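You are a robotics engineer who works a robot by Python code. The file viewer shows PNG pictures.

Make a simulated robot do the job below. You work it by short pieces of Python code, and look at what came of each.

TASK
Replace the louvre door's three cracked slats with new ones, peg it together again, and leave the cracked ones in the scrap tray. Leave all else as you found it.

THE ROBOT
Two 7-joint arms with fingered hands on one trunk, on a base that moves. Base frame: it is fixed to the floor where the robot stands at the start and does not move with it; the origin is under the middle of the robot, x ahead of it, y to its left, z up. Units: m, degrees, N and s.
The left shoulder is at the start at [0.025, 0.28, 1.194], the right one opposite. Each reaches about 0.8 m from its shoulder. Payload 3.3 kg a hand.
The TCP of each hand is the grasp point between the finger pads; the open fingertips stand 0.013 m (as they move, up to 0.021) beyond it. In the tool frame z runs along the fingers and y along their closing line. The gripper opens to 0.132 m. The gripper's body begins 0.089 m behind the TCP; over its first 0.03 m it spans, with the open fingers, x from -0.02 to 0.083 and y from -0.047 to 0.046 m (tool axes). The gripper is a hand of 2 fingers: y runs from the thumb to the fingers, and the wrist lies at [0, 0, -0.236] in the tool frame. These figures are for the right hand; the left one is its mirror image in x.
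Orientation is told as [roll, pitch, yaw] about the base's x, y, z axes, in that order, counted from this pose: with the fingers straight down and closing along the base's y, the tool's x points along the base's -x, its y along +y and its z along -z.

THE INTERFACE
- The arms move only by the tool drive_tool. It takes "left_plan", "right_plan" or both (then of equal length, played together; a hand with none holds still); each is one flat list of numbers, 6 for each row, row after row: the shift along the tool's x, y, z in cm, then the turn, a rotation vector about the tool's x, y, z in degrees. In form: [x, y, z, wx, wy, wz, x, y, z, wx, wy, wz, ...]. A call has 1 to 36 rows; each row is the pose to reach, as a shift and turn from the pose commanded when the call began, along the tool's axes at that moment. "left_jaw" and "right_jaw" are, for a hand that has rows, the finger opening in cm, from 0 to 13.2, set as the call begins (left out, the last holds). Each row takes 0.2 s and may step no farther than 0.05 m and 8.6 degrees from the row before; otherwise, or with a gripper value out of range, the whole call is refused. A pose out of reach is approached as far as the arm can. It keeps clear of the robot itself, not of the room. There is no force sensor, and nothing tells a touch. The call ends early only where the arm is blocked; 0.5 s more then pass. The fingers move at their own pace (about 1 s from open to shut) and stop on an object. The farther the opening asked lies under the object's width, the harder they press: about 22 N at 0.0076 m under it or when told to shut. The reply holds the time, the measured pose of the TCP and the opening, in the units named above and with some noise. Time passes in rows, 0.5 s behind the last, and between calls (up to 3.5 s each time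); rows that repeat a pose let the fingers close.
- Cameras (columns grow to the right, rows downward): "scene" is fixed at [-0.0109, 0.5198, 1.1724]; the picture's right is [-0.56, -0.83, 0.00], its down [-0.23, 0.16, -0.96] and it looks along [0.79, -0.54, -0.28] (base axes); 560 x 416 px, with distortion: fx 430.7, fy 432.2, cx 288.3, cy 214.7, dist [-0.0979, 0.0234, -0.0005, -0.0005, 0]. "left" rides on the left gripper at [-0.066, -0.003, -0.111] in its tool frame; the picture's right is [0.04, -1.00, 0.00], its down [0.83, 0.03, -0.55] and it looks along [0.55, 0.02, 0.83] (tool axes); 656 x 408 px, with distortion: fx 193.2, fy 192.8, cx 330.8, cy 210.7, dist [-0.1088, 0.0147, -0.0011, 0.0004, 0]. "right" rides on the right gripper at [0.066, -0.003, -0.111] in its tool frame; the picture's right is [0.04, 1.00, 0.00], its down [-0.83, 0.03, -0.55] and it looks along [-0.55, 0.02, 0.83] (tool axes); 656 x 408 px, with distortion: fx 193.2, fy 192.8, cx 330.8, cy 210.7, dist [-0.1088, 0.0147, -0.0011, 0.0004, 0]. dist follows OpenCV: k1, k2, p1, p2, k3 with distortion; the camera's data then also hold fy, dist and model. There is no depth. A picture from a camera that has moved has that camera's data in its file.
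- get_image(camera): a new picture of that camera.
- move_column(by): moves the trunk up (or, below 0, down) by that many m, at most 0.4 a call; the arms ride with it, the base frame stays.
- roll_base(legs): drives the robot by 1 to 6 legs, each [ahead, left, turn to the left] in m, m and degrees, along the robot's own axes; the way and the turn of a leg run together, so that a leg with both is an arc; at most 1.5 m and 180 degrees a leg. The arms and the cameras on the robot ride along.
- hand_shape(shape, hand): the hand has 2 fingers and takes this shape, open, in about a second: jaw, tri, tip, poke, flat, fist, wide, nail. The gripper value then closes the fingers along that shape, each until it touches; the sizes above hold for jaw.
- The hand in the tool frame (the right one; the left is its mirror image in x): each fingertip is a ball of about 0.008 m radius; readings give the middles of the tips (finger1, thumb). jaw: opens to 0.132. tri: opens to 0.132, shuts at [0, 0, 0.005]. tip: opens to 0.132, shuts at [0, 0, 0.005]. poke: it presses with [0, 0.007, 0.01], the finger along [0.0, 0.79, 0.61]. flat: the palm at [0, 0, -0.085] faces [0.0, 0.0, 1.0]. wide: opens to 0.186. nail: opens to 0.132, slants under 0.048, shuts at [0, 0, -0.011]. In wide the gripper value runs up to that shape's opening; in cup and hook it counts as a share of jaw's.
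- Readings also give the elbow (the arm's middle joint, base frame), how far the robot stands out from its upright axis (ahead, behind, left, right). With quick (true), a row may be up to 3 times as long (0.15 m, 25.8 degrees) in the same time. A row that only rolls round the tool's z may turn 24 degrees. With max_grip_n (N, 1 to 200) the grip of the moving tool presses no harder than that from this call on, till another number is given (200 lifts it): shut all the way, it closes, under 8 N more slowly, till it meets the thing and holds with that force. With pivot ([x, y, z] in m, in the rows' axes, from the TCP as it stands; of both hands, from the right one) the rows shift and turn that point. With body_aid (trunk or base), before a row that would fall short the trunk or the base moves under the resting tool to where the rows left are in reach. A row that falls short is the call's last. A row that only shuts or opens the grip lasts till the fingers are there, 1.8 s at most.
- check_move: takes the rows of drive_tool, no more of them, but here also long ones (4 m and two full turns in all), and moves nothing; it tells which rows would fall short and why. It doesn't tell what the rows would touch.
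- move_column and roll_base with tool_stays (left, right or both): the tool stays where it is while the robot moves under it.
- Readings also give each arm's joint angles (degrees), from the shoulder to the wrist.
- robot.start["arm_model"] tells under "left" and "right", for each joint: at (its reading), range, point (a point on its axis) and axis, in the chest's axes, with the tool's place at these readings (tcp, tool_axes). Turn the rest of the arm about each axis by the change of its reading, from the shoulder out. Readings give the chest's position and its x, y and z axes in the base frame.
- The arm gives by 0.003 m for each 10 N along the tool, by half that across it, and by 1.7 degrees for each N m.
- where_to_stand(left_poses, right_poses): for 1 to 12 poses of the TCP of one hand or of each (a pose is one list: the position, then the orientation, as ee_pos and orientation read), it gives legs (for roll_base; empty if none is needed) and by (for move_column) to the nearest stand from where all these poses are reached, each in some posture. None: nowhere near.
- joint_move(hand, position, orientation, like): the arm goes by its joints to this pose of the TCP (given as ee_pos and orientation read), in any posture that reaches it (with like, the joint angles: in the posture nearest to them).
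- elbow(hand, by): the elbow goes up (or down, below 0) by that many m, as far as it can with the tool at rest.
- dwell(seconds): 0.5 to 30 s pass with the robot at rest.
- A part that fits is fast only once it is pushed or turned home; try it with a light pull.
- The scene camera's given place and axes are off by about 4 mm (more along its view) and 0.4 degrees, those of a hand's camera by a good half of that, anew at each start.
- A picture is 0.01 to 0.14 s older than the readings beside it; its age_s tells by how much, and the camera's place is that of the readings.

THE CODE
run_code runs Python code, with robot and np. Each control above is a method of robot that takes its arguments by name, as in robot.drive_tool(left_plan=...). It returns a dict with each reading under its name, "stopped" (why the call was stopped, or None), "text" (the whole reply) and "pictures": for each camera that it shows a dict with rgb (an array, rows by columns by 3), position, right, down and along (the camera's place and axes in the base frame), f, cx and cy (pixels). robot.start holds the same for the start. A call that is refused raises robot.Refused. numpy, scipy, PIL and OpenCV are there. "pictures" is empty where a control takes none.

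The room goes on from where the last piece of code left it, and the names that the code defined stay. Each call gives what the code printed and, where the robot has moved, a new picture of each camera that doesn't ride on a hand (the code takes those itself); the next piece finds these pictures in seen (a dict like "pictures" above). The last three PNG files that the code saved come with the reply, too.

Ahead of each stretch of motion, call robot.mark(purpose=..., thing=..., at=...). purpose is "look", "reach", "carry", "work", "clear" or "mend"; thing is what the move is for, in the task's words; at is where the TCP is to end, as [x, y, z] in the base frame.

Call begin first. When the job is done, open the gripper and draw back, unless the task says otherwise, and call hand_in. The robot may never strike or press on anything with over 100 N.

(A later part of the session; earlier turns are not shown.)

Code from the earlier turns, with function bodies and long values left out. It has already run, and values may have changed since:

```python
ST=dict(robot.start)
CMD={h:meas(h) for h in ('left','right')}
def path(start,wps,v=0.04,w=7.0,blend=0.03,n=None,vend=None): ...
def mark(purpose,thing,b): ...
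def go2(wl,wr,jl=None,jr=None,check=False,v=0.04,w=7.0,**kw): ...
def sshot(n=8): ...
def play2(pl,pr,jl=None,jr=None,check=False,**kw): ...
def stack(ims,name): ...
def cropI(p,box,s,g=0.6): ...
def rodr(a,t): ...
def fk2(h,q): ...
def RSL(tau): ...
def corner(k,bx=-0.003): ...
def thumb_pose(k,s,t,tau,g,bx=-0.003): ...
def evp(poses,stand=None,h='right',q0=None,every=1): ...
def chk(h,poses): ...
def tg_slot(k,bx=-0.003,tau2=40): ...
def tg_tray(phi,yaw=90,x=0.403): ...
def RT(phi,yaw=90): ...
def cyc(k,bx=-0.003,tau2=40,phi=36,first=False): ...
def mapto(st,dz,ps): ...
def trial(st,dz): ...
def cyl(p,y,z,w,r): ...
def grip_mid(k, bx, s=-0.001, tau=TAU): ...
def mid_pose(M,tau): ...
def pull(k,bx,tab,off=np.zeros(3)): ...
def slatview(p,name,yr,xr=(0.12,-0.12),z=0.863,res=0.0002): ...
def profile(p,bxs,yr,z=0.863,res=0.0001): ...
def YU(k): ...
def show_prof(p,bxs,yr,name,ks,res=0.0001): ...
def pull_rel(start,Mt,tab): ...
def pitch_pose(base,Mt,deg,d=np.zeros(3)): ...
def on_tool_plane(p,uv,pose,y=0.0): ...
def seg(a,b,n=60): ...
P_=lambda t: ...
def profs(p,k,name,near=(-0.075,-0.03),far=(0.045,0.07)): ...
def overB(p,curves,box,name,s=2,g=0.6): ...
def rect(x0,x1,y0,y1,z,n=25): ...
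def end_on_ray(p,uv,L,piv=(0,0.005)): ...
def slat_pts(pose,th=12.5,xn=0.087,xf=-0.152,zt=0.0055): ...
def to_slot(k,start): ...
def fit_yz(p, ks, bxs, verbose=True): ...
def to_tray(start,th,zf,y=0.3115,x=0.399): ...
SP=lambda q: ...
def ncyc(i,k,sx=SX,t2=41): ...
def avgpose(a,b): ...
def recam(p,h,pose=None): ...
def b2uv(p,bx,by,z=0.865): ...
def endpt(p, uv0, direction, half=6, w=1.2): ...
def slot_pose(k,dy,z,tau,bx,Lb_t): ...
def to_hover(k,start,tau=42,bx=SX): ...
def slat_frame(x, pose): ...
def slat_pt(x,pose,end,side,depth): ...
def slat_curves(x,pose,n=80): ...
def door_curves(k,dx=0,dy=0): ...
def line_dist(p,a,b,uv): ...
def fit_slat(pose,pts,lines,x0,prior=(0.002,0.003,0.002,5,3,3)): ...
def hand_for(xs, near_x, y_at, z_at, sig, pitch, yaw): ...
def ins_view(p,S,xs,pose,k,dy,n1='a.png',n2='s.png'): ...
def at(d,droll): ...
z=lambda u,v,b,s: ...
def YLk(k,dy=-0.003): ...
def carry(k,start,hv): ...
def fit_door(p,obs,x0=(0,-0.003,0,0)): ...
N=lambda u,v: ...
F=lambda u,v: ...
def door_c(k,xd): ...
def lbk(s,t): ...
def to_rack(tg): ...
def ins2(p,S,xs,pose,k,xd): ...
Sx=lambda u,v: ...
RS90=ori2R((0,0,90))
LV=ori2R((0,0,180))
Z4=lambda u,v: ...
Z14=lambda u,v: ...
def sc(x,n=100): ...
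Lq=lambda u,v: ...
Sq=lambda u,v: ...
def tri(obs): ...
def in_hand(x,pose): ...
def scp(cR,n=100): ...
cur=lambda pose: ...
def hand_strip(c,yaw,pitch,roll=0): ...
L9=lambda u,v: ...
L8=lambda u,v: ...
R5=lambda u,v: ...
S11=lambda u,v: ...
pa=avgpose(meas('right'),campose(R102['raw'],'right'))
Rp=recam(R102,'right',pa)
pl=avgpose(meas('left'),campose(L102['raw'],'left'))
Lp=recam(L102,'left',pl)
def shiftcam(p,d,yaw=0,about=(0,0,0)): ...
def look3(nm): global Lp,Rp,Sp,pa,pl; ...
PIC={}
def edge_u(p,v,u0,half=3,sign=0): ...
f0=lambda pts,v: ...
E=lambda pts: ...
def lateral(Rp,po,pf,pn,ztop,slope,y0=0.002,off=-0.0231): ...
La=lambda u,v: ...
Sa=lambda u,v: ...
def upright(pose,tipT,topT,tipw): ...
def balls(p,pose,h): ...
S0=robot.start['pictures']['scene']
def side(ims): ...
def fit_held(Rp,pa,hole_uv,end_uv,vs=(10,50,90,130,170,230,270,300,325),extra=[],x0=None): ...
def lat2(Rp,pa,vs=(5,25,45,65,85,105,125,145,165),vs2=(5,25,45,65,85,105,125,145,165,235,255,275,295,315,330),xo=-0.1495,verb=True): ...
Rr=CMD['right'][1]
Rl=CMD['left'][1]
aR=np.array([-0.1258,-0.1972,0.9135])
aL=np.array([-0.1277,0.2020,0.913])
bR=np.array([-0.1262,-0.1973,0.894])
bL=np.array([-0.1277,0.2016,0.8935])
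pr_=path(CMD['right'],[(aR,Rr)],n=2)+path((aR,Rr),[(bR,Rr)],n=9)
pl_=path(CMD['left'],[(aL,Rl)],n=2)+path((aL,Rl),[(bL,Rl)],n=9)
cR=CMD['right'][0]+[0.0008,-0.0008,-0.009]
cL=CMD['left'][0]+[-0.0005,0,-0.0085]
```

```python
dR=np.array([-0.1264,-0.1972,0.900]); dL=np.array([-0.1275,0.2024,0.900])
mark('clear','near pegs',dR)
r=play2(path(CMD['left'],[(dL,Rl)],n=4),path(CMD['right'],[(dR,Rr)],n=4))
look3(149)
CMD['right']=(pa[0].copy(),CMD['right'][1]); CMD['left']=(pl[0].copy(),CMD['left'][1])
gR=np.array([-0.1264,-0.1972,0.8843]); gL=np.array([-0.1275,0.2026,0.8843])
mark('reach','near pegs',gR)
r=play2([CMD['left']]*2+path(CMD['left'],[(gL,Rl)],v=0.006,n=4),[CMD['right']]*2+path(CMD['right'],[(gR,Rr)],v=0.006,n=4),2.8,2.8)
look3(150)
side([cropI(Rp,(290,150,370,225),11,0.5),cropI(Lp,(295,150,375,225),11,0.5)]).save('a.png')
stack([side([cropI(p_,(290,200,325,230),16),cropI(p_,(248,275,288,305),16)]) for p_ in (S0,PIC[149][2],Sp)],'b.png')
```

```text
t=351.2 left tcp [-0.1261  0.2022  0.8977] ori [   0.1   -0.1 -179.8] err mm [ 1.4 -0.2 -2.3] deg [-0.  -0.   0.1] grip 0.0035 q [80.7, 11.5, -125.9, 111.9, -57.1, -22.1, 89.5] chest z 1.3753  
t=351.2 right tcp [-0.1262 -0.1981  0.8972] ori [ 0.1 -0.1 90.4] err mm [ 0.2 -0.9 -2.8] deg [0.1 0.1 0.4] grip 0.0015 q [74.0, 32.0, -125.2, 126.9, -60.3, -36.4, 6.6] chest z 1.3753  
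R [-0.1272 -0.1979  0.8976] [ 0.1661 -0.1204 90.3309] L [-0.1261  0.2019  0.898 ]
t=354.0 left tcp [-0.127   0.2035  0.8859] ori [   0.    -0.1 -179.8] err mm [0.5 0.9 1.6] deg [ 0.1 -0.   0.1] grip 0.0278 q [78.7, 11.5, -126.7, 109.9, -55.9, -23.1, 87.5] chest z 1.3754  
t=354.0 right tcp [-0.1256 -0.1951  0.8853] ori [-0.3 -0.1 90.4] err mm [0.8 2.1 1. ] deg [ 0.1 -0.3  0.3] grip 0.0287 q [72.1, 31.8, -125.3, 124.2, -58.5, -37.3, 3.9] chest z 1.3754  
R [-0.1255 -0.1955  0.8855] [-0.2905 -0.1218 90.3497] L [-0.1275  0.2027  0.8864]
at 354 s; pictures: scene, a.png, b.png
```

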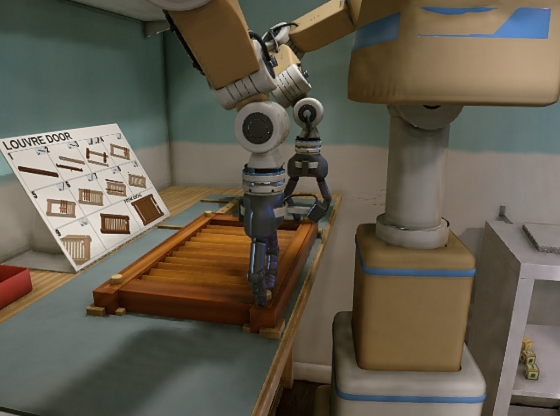

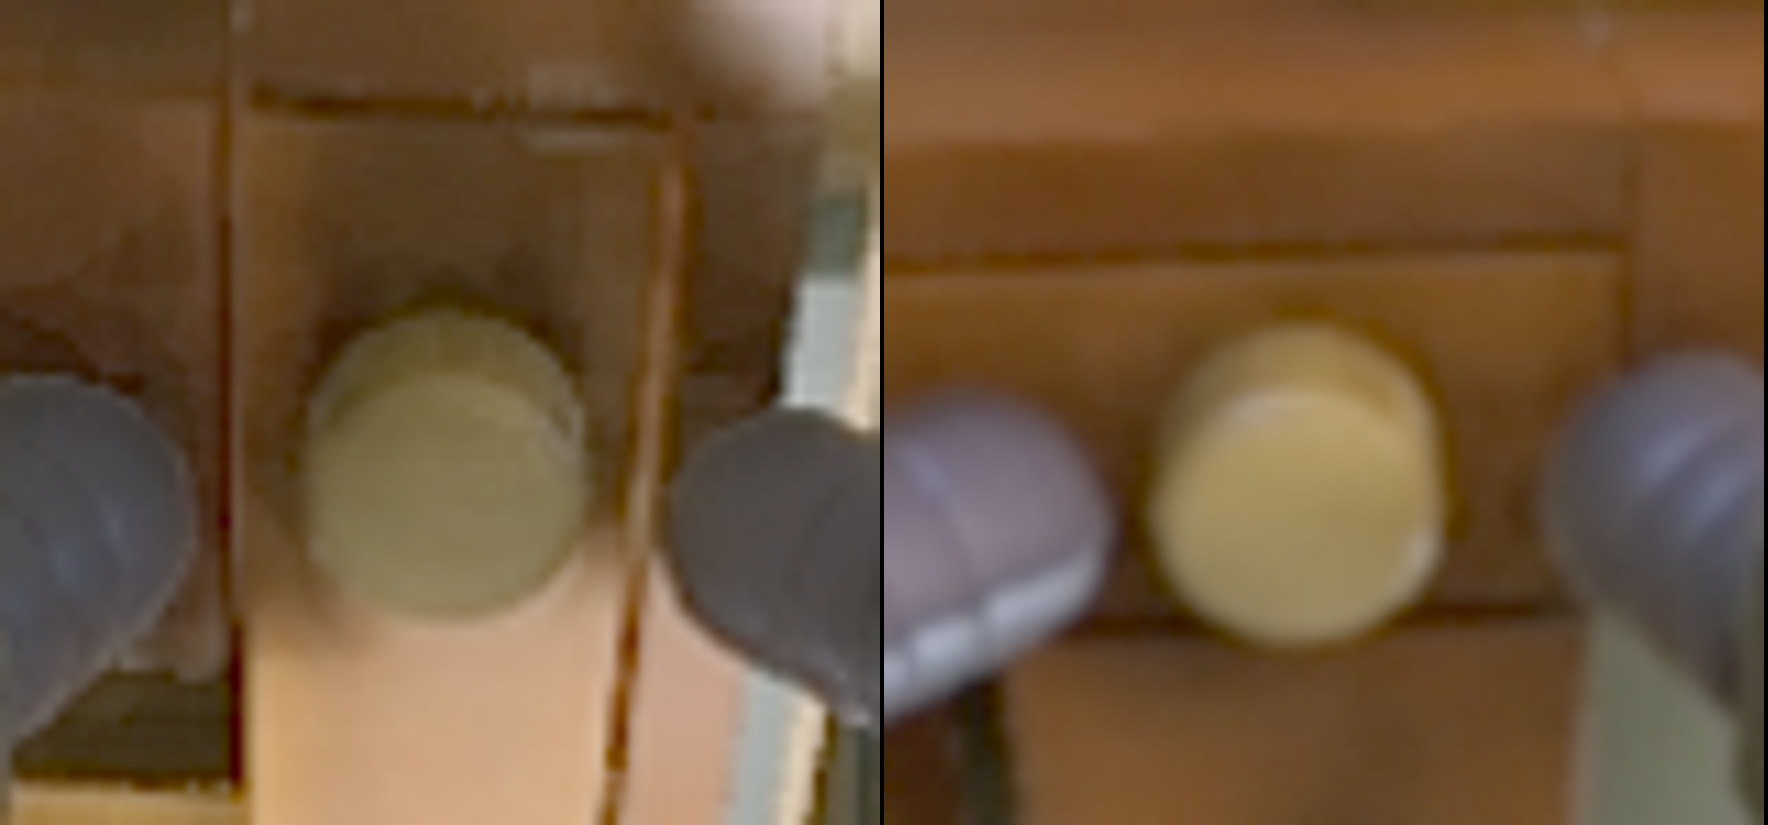

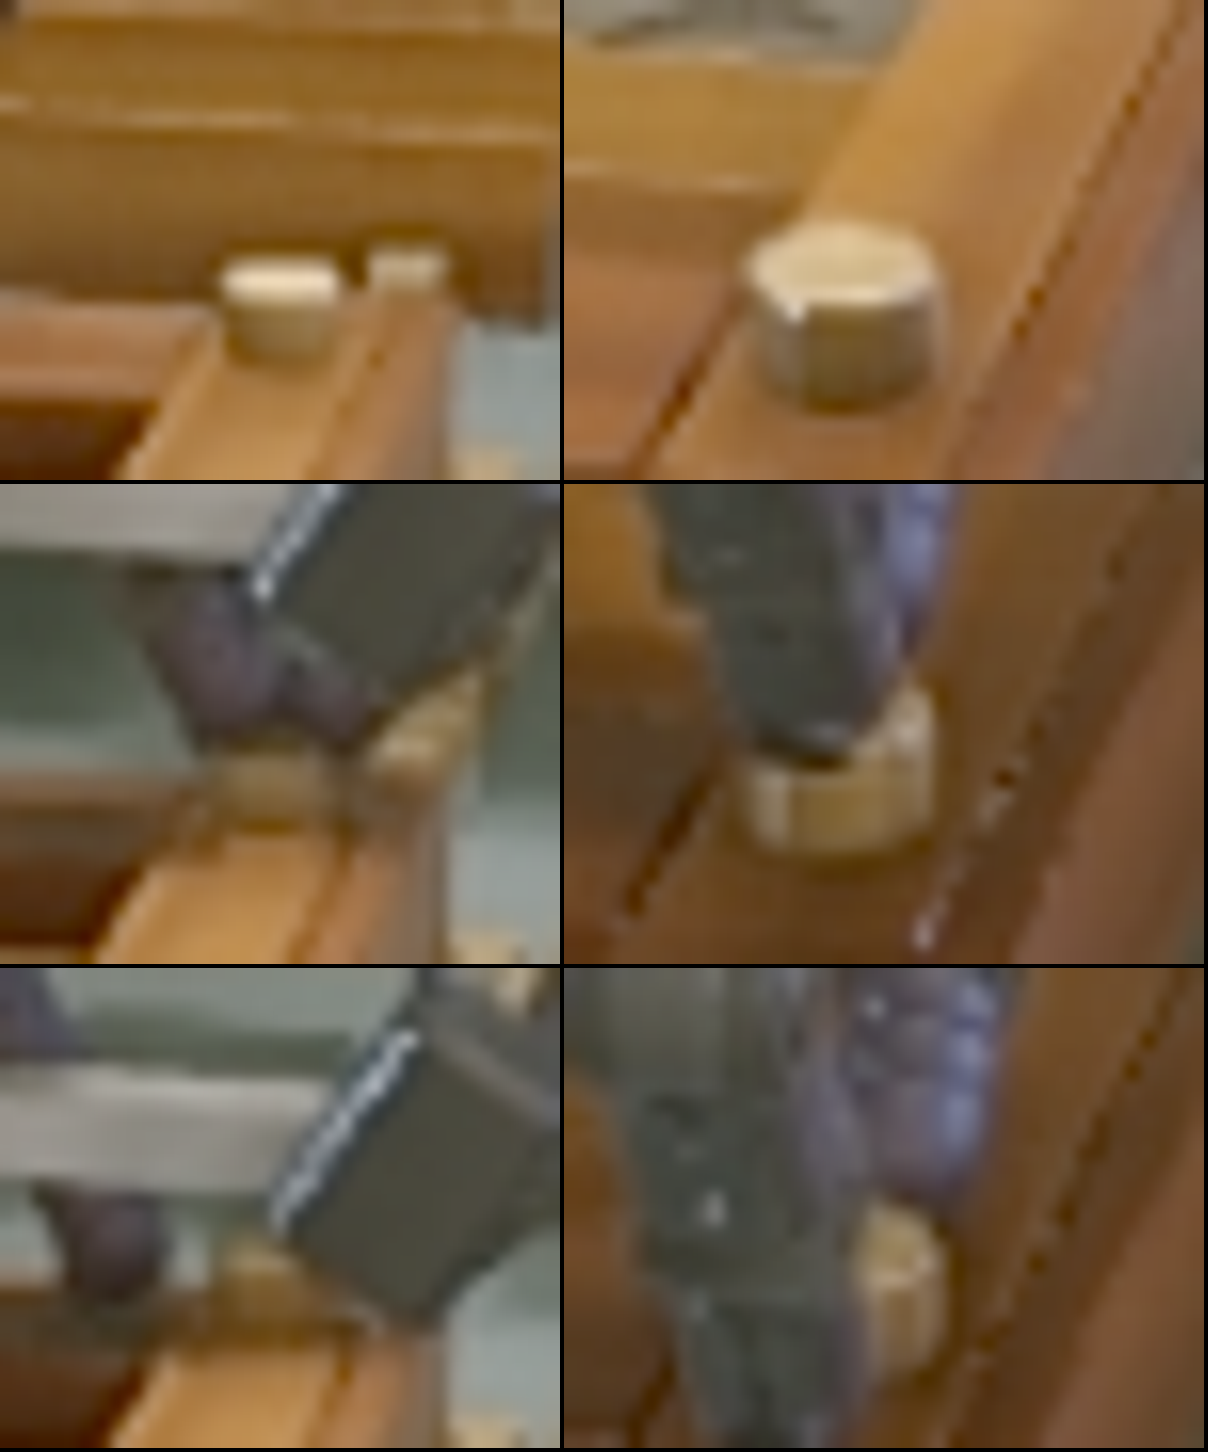

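```python
S20=sshot(20)
side([cropI(p_,(235,280,295,340),8,0.6) for p_ in (S0,PIC[148][2],PIC[149][2],S20)]).save('a.png')
side([cropI(p_,(80,265,140,325),8,0.6) for p_ in (S0,PIC[148][2],PIC[149][2],S20)]).save('b.png')
```

```text
at 354 s; pictures: a.png, b.png
```

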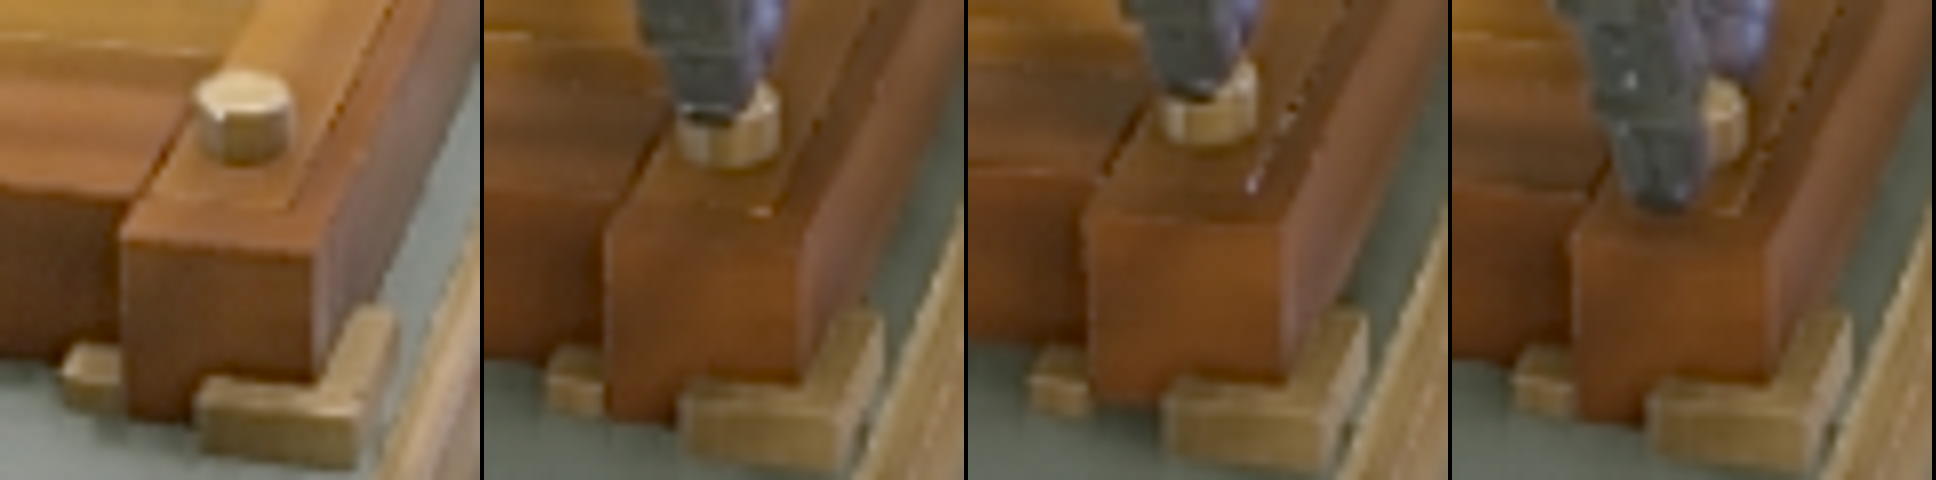

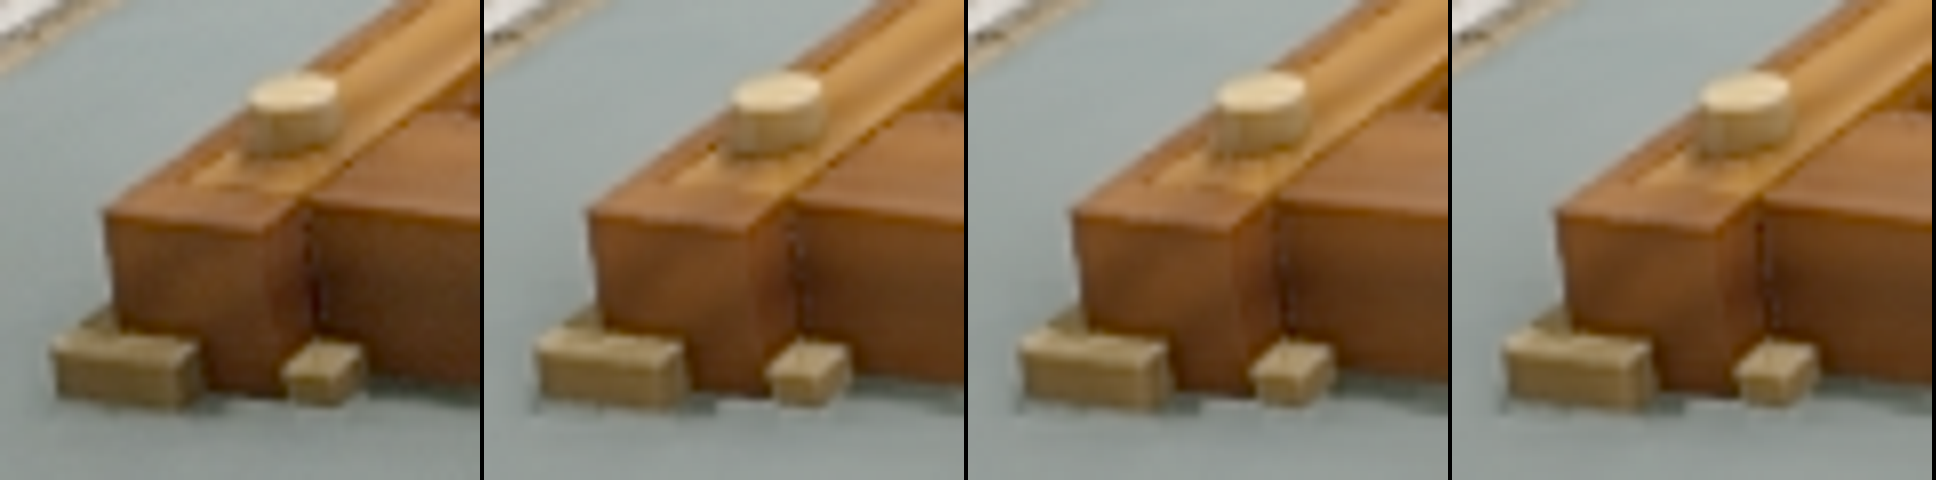

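```python
CMD['right']=(pa[0].copy(),CMD['right'][1]); CMD['left']=(pl[0].copy(),CMD['left'][1])
eR=np.array([-0.05,-0.28,1.0]); eL=np.array([-0.05,0.26,1.0])
wr=[(pa[0]+[0.003,-0.003,0.035],RS90),(eR,RS90)]; wl=[(pl[0]+[0.003,0.002,0.035],LV),(eL,LV)]
cr=chk('right',path(CMD['right'],wr,v=0.03)); cl=chk('left',path(CMD['left'],wl,v=0.03)); print(cr,'|',cl)
if 'every row' in cr and 'every row' in cl:
    mark('clear','louvre door',eR)
    r=go2(wl,wr,6.0,6.0,v=0.03,max_grip_n=200)
    look3(151); S20=sshot(20)
    stack([cropI(S0,(0,170,360,345),5,0.7),cropI(S20,(0,170,360,345),5,0.7)],'a.png')
    cropI(Rp,(0,0,656,408),3).save('b.png'); cropI(Lp,(0,0,656,408),3).save('c.png')
```

```text
every row is in reach | every row is in reach
t=356.0 left tcp [-0.0508  0.2598  0.9989] ori [   0.1   -0.2 -179.8] err mm [-0.8 -0.2 -1.1] deg [-0.1  0.2  0.3] grip 0.0595 q [98.7, 23.9, -120.6, 113.2, -61.8, -2.9, 78.9] chest z 1.3752  
t=356.0 right tcp [-0.05   -0.2796  1.0006] ori [-0.3 -0.2 90.4] err mm [0.  0.4 0.6] deg [ 0.2 -0.3  0.3] grip 0.0595 q [98.2, 56.8, -121.5, 132.2, -68.0, -13.2, -11.2] chest z 1.3752  
R [-0.0504 -0.2799  1.0009] [-0.2346 -0.1947 90.3466] L [-0.0503  0.2601  0.9983]
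at 356 s; pictures: scene, a.png, b.png, c.png
```

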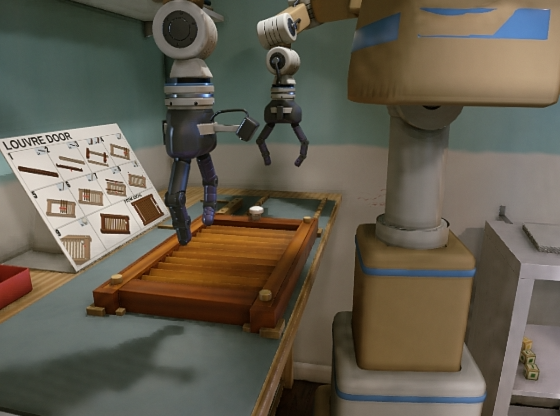

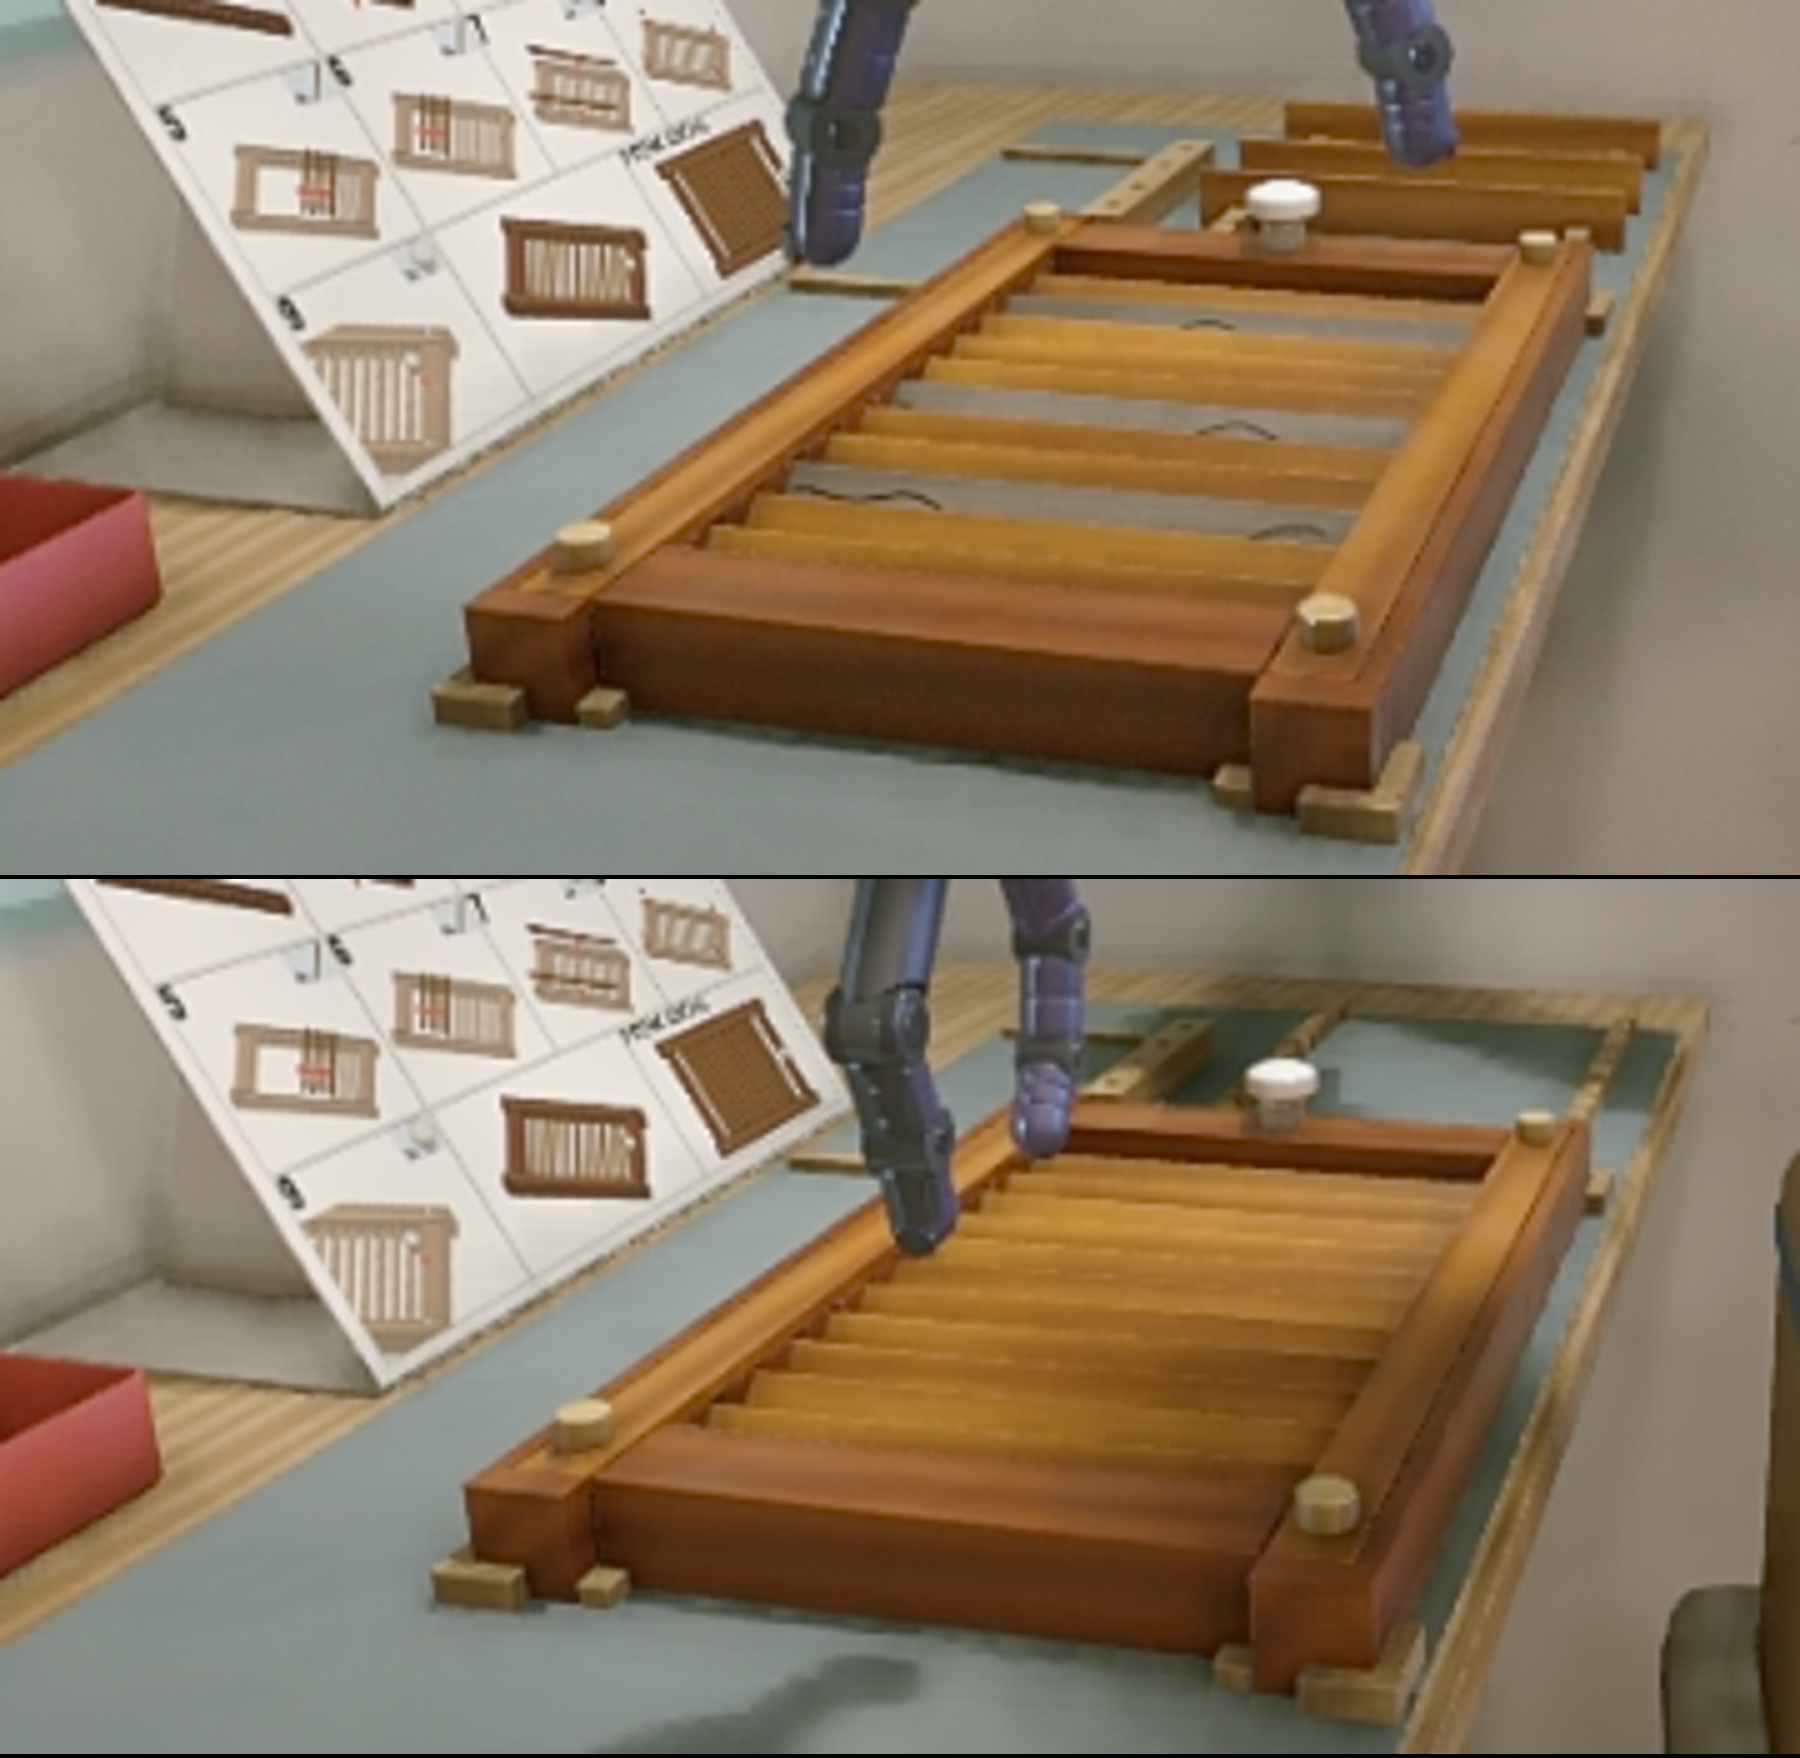

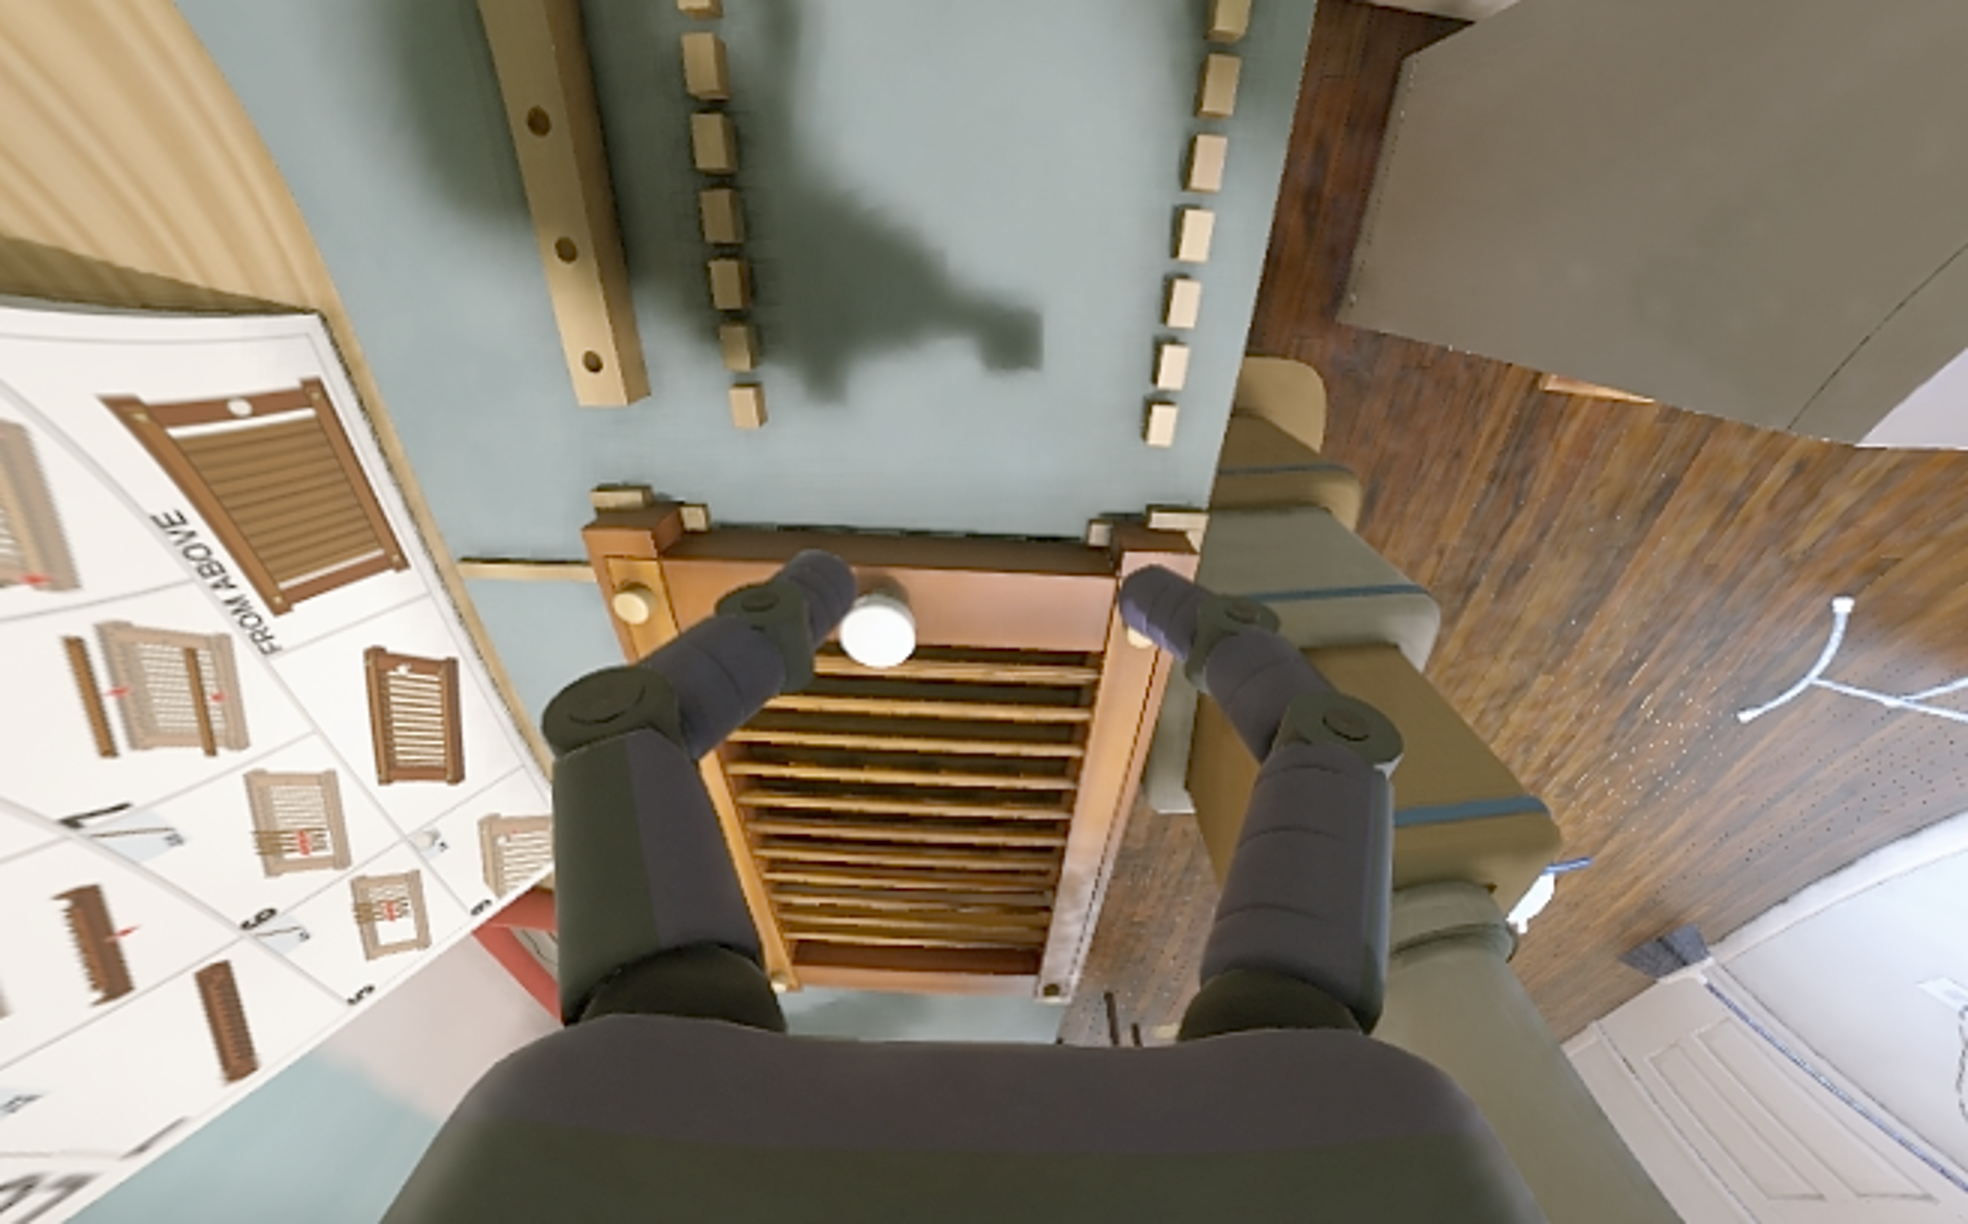

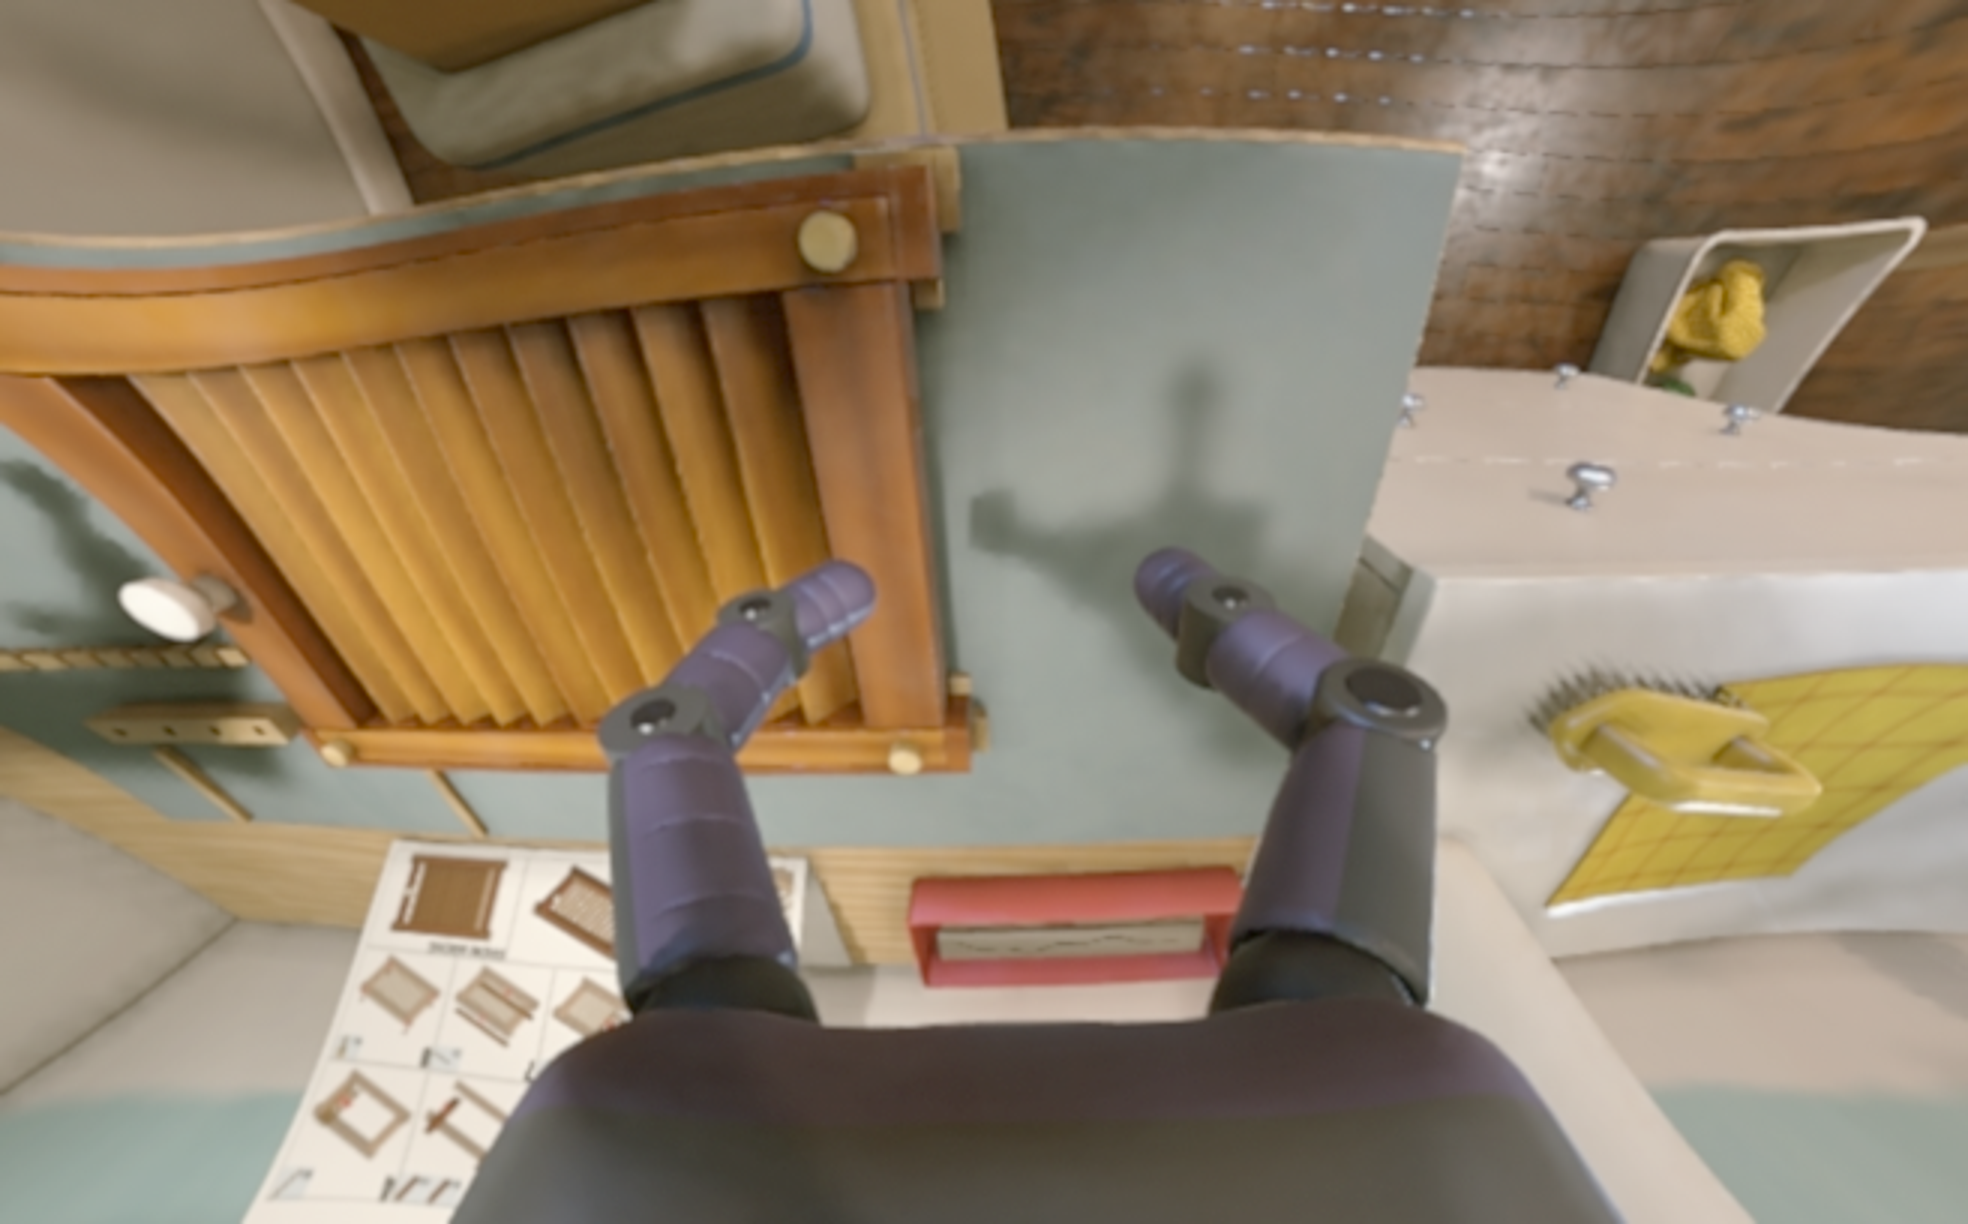

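```python
bxs=[(295,208,320,230),(252,283,280,305),(104,268,130,290)]
stack([side([cropI(p_,b_,24,0.6) for b_ in bxs]) for p_ in (S0,S20)],'a.png')
cropI(PIC[127][1],(300,240,500,330),8,0.6).save('b.png')
```

```text
at 356 s; pictures: a.png, b.png
```

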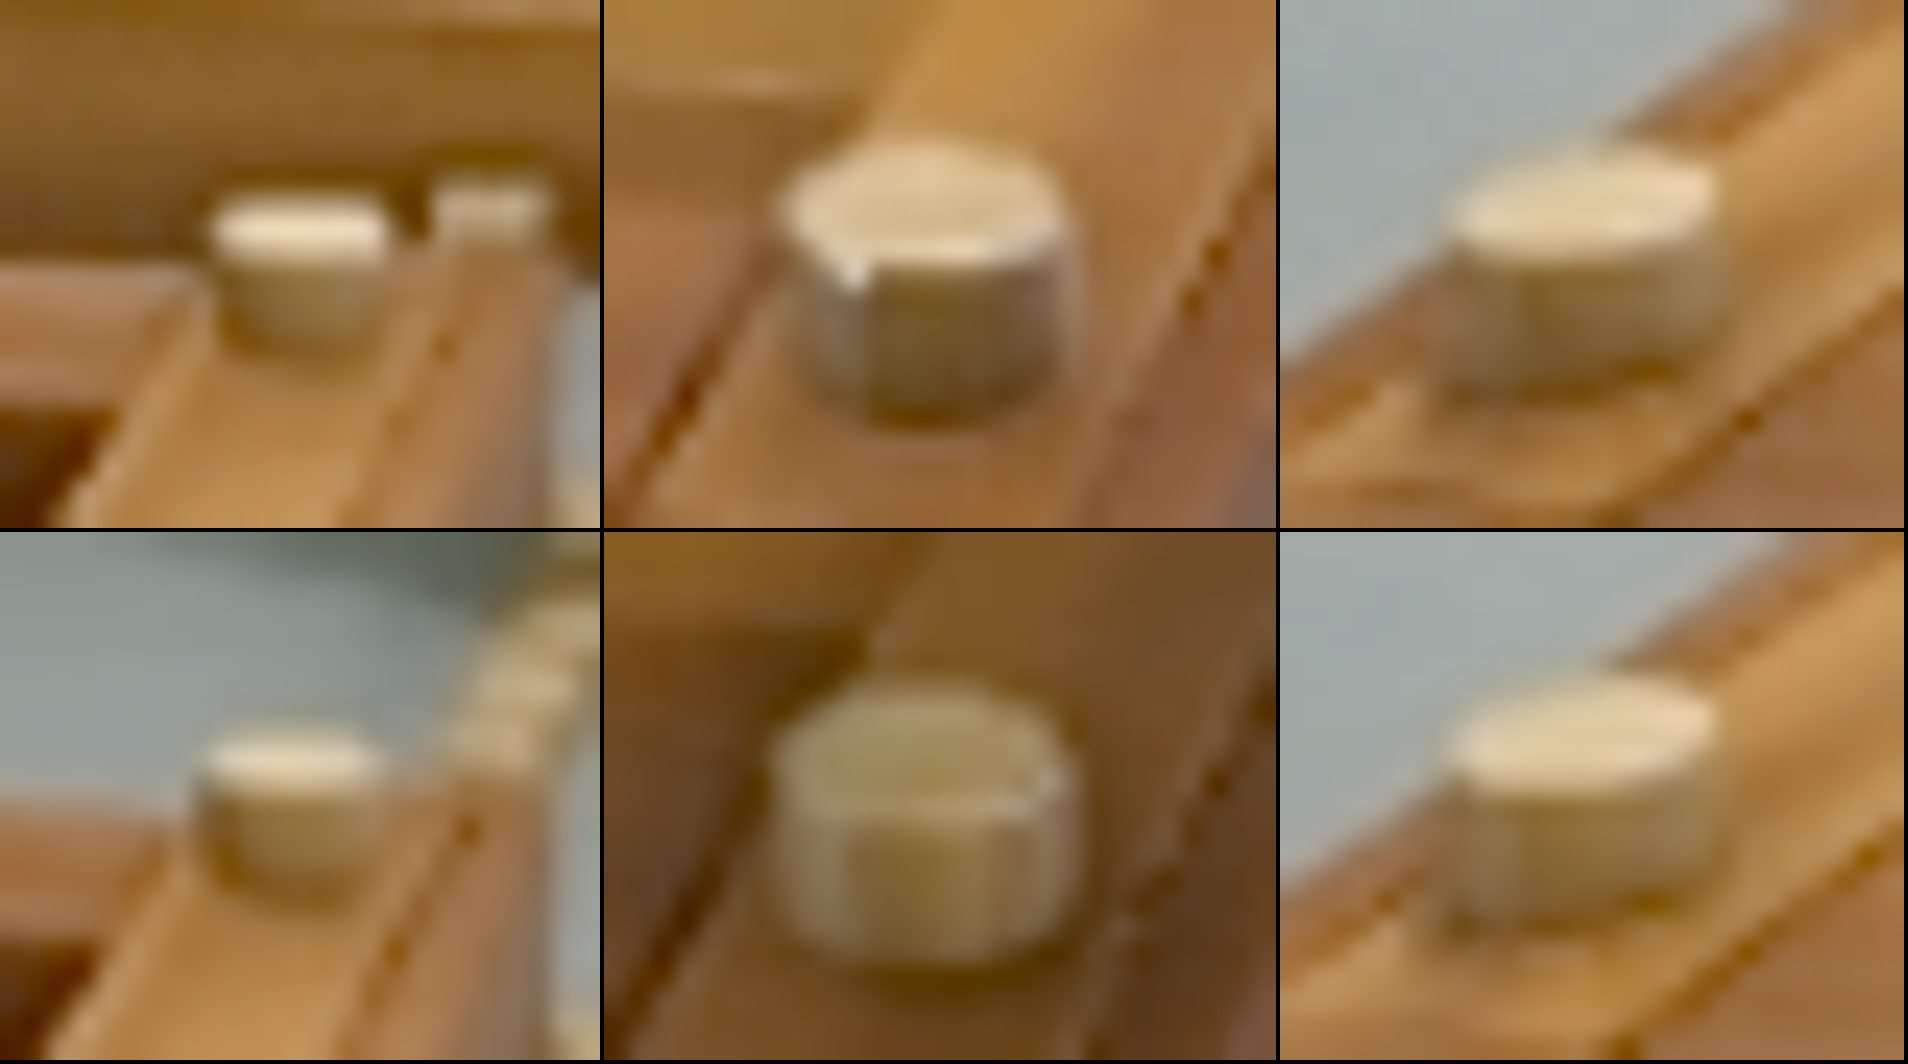

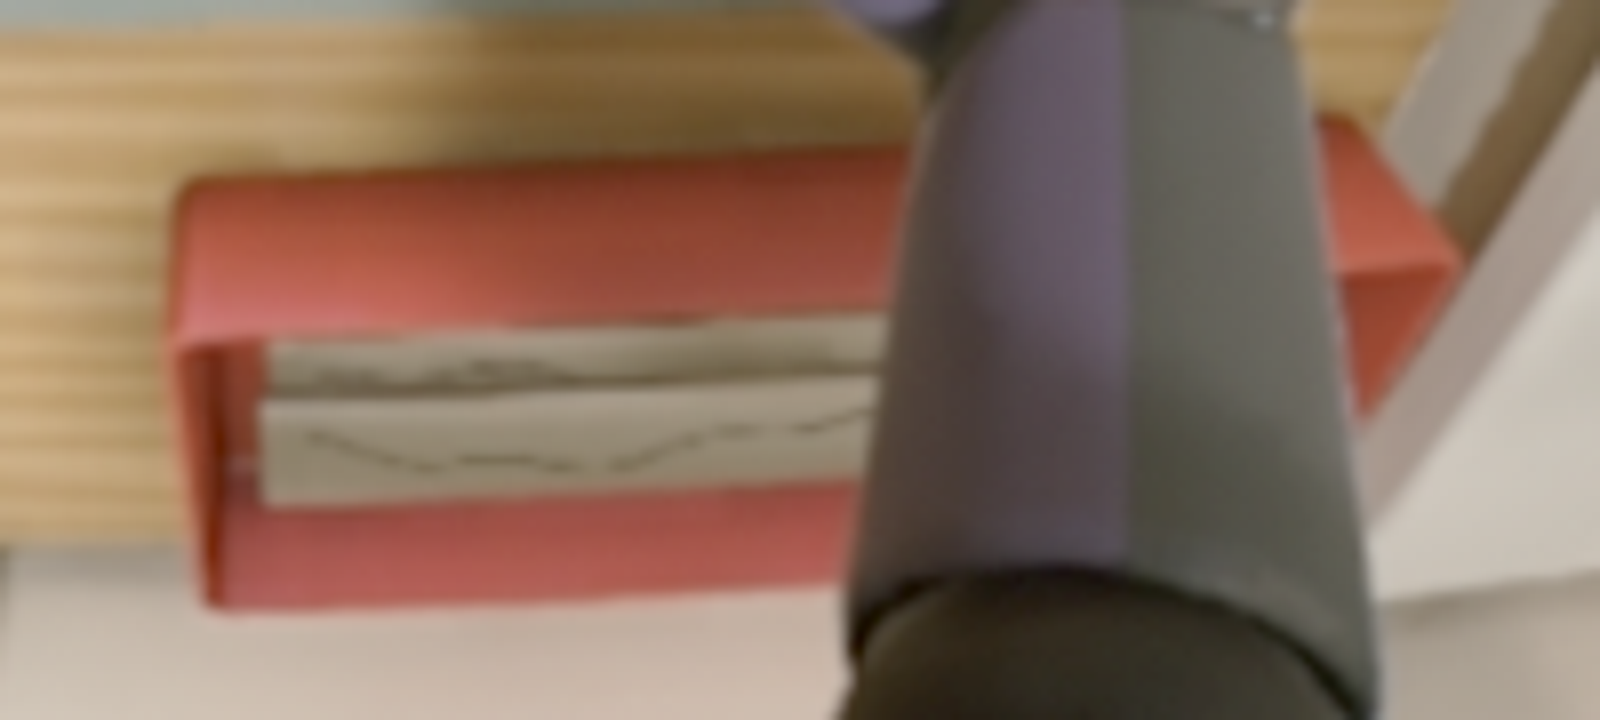

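Request:
hand_in()

```text
Handed in.
```

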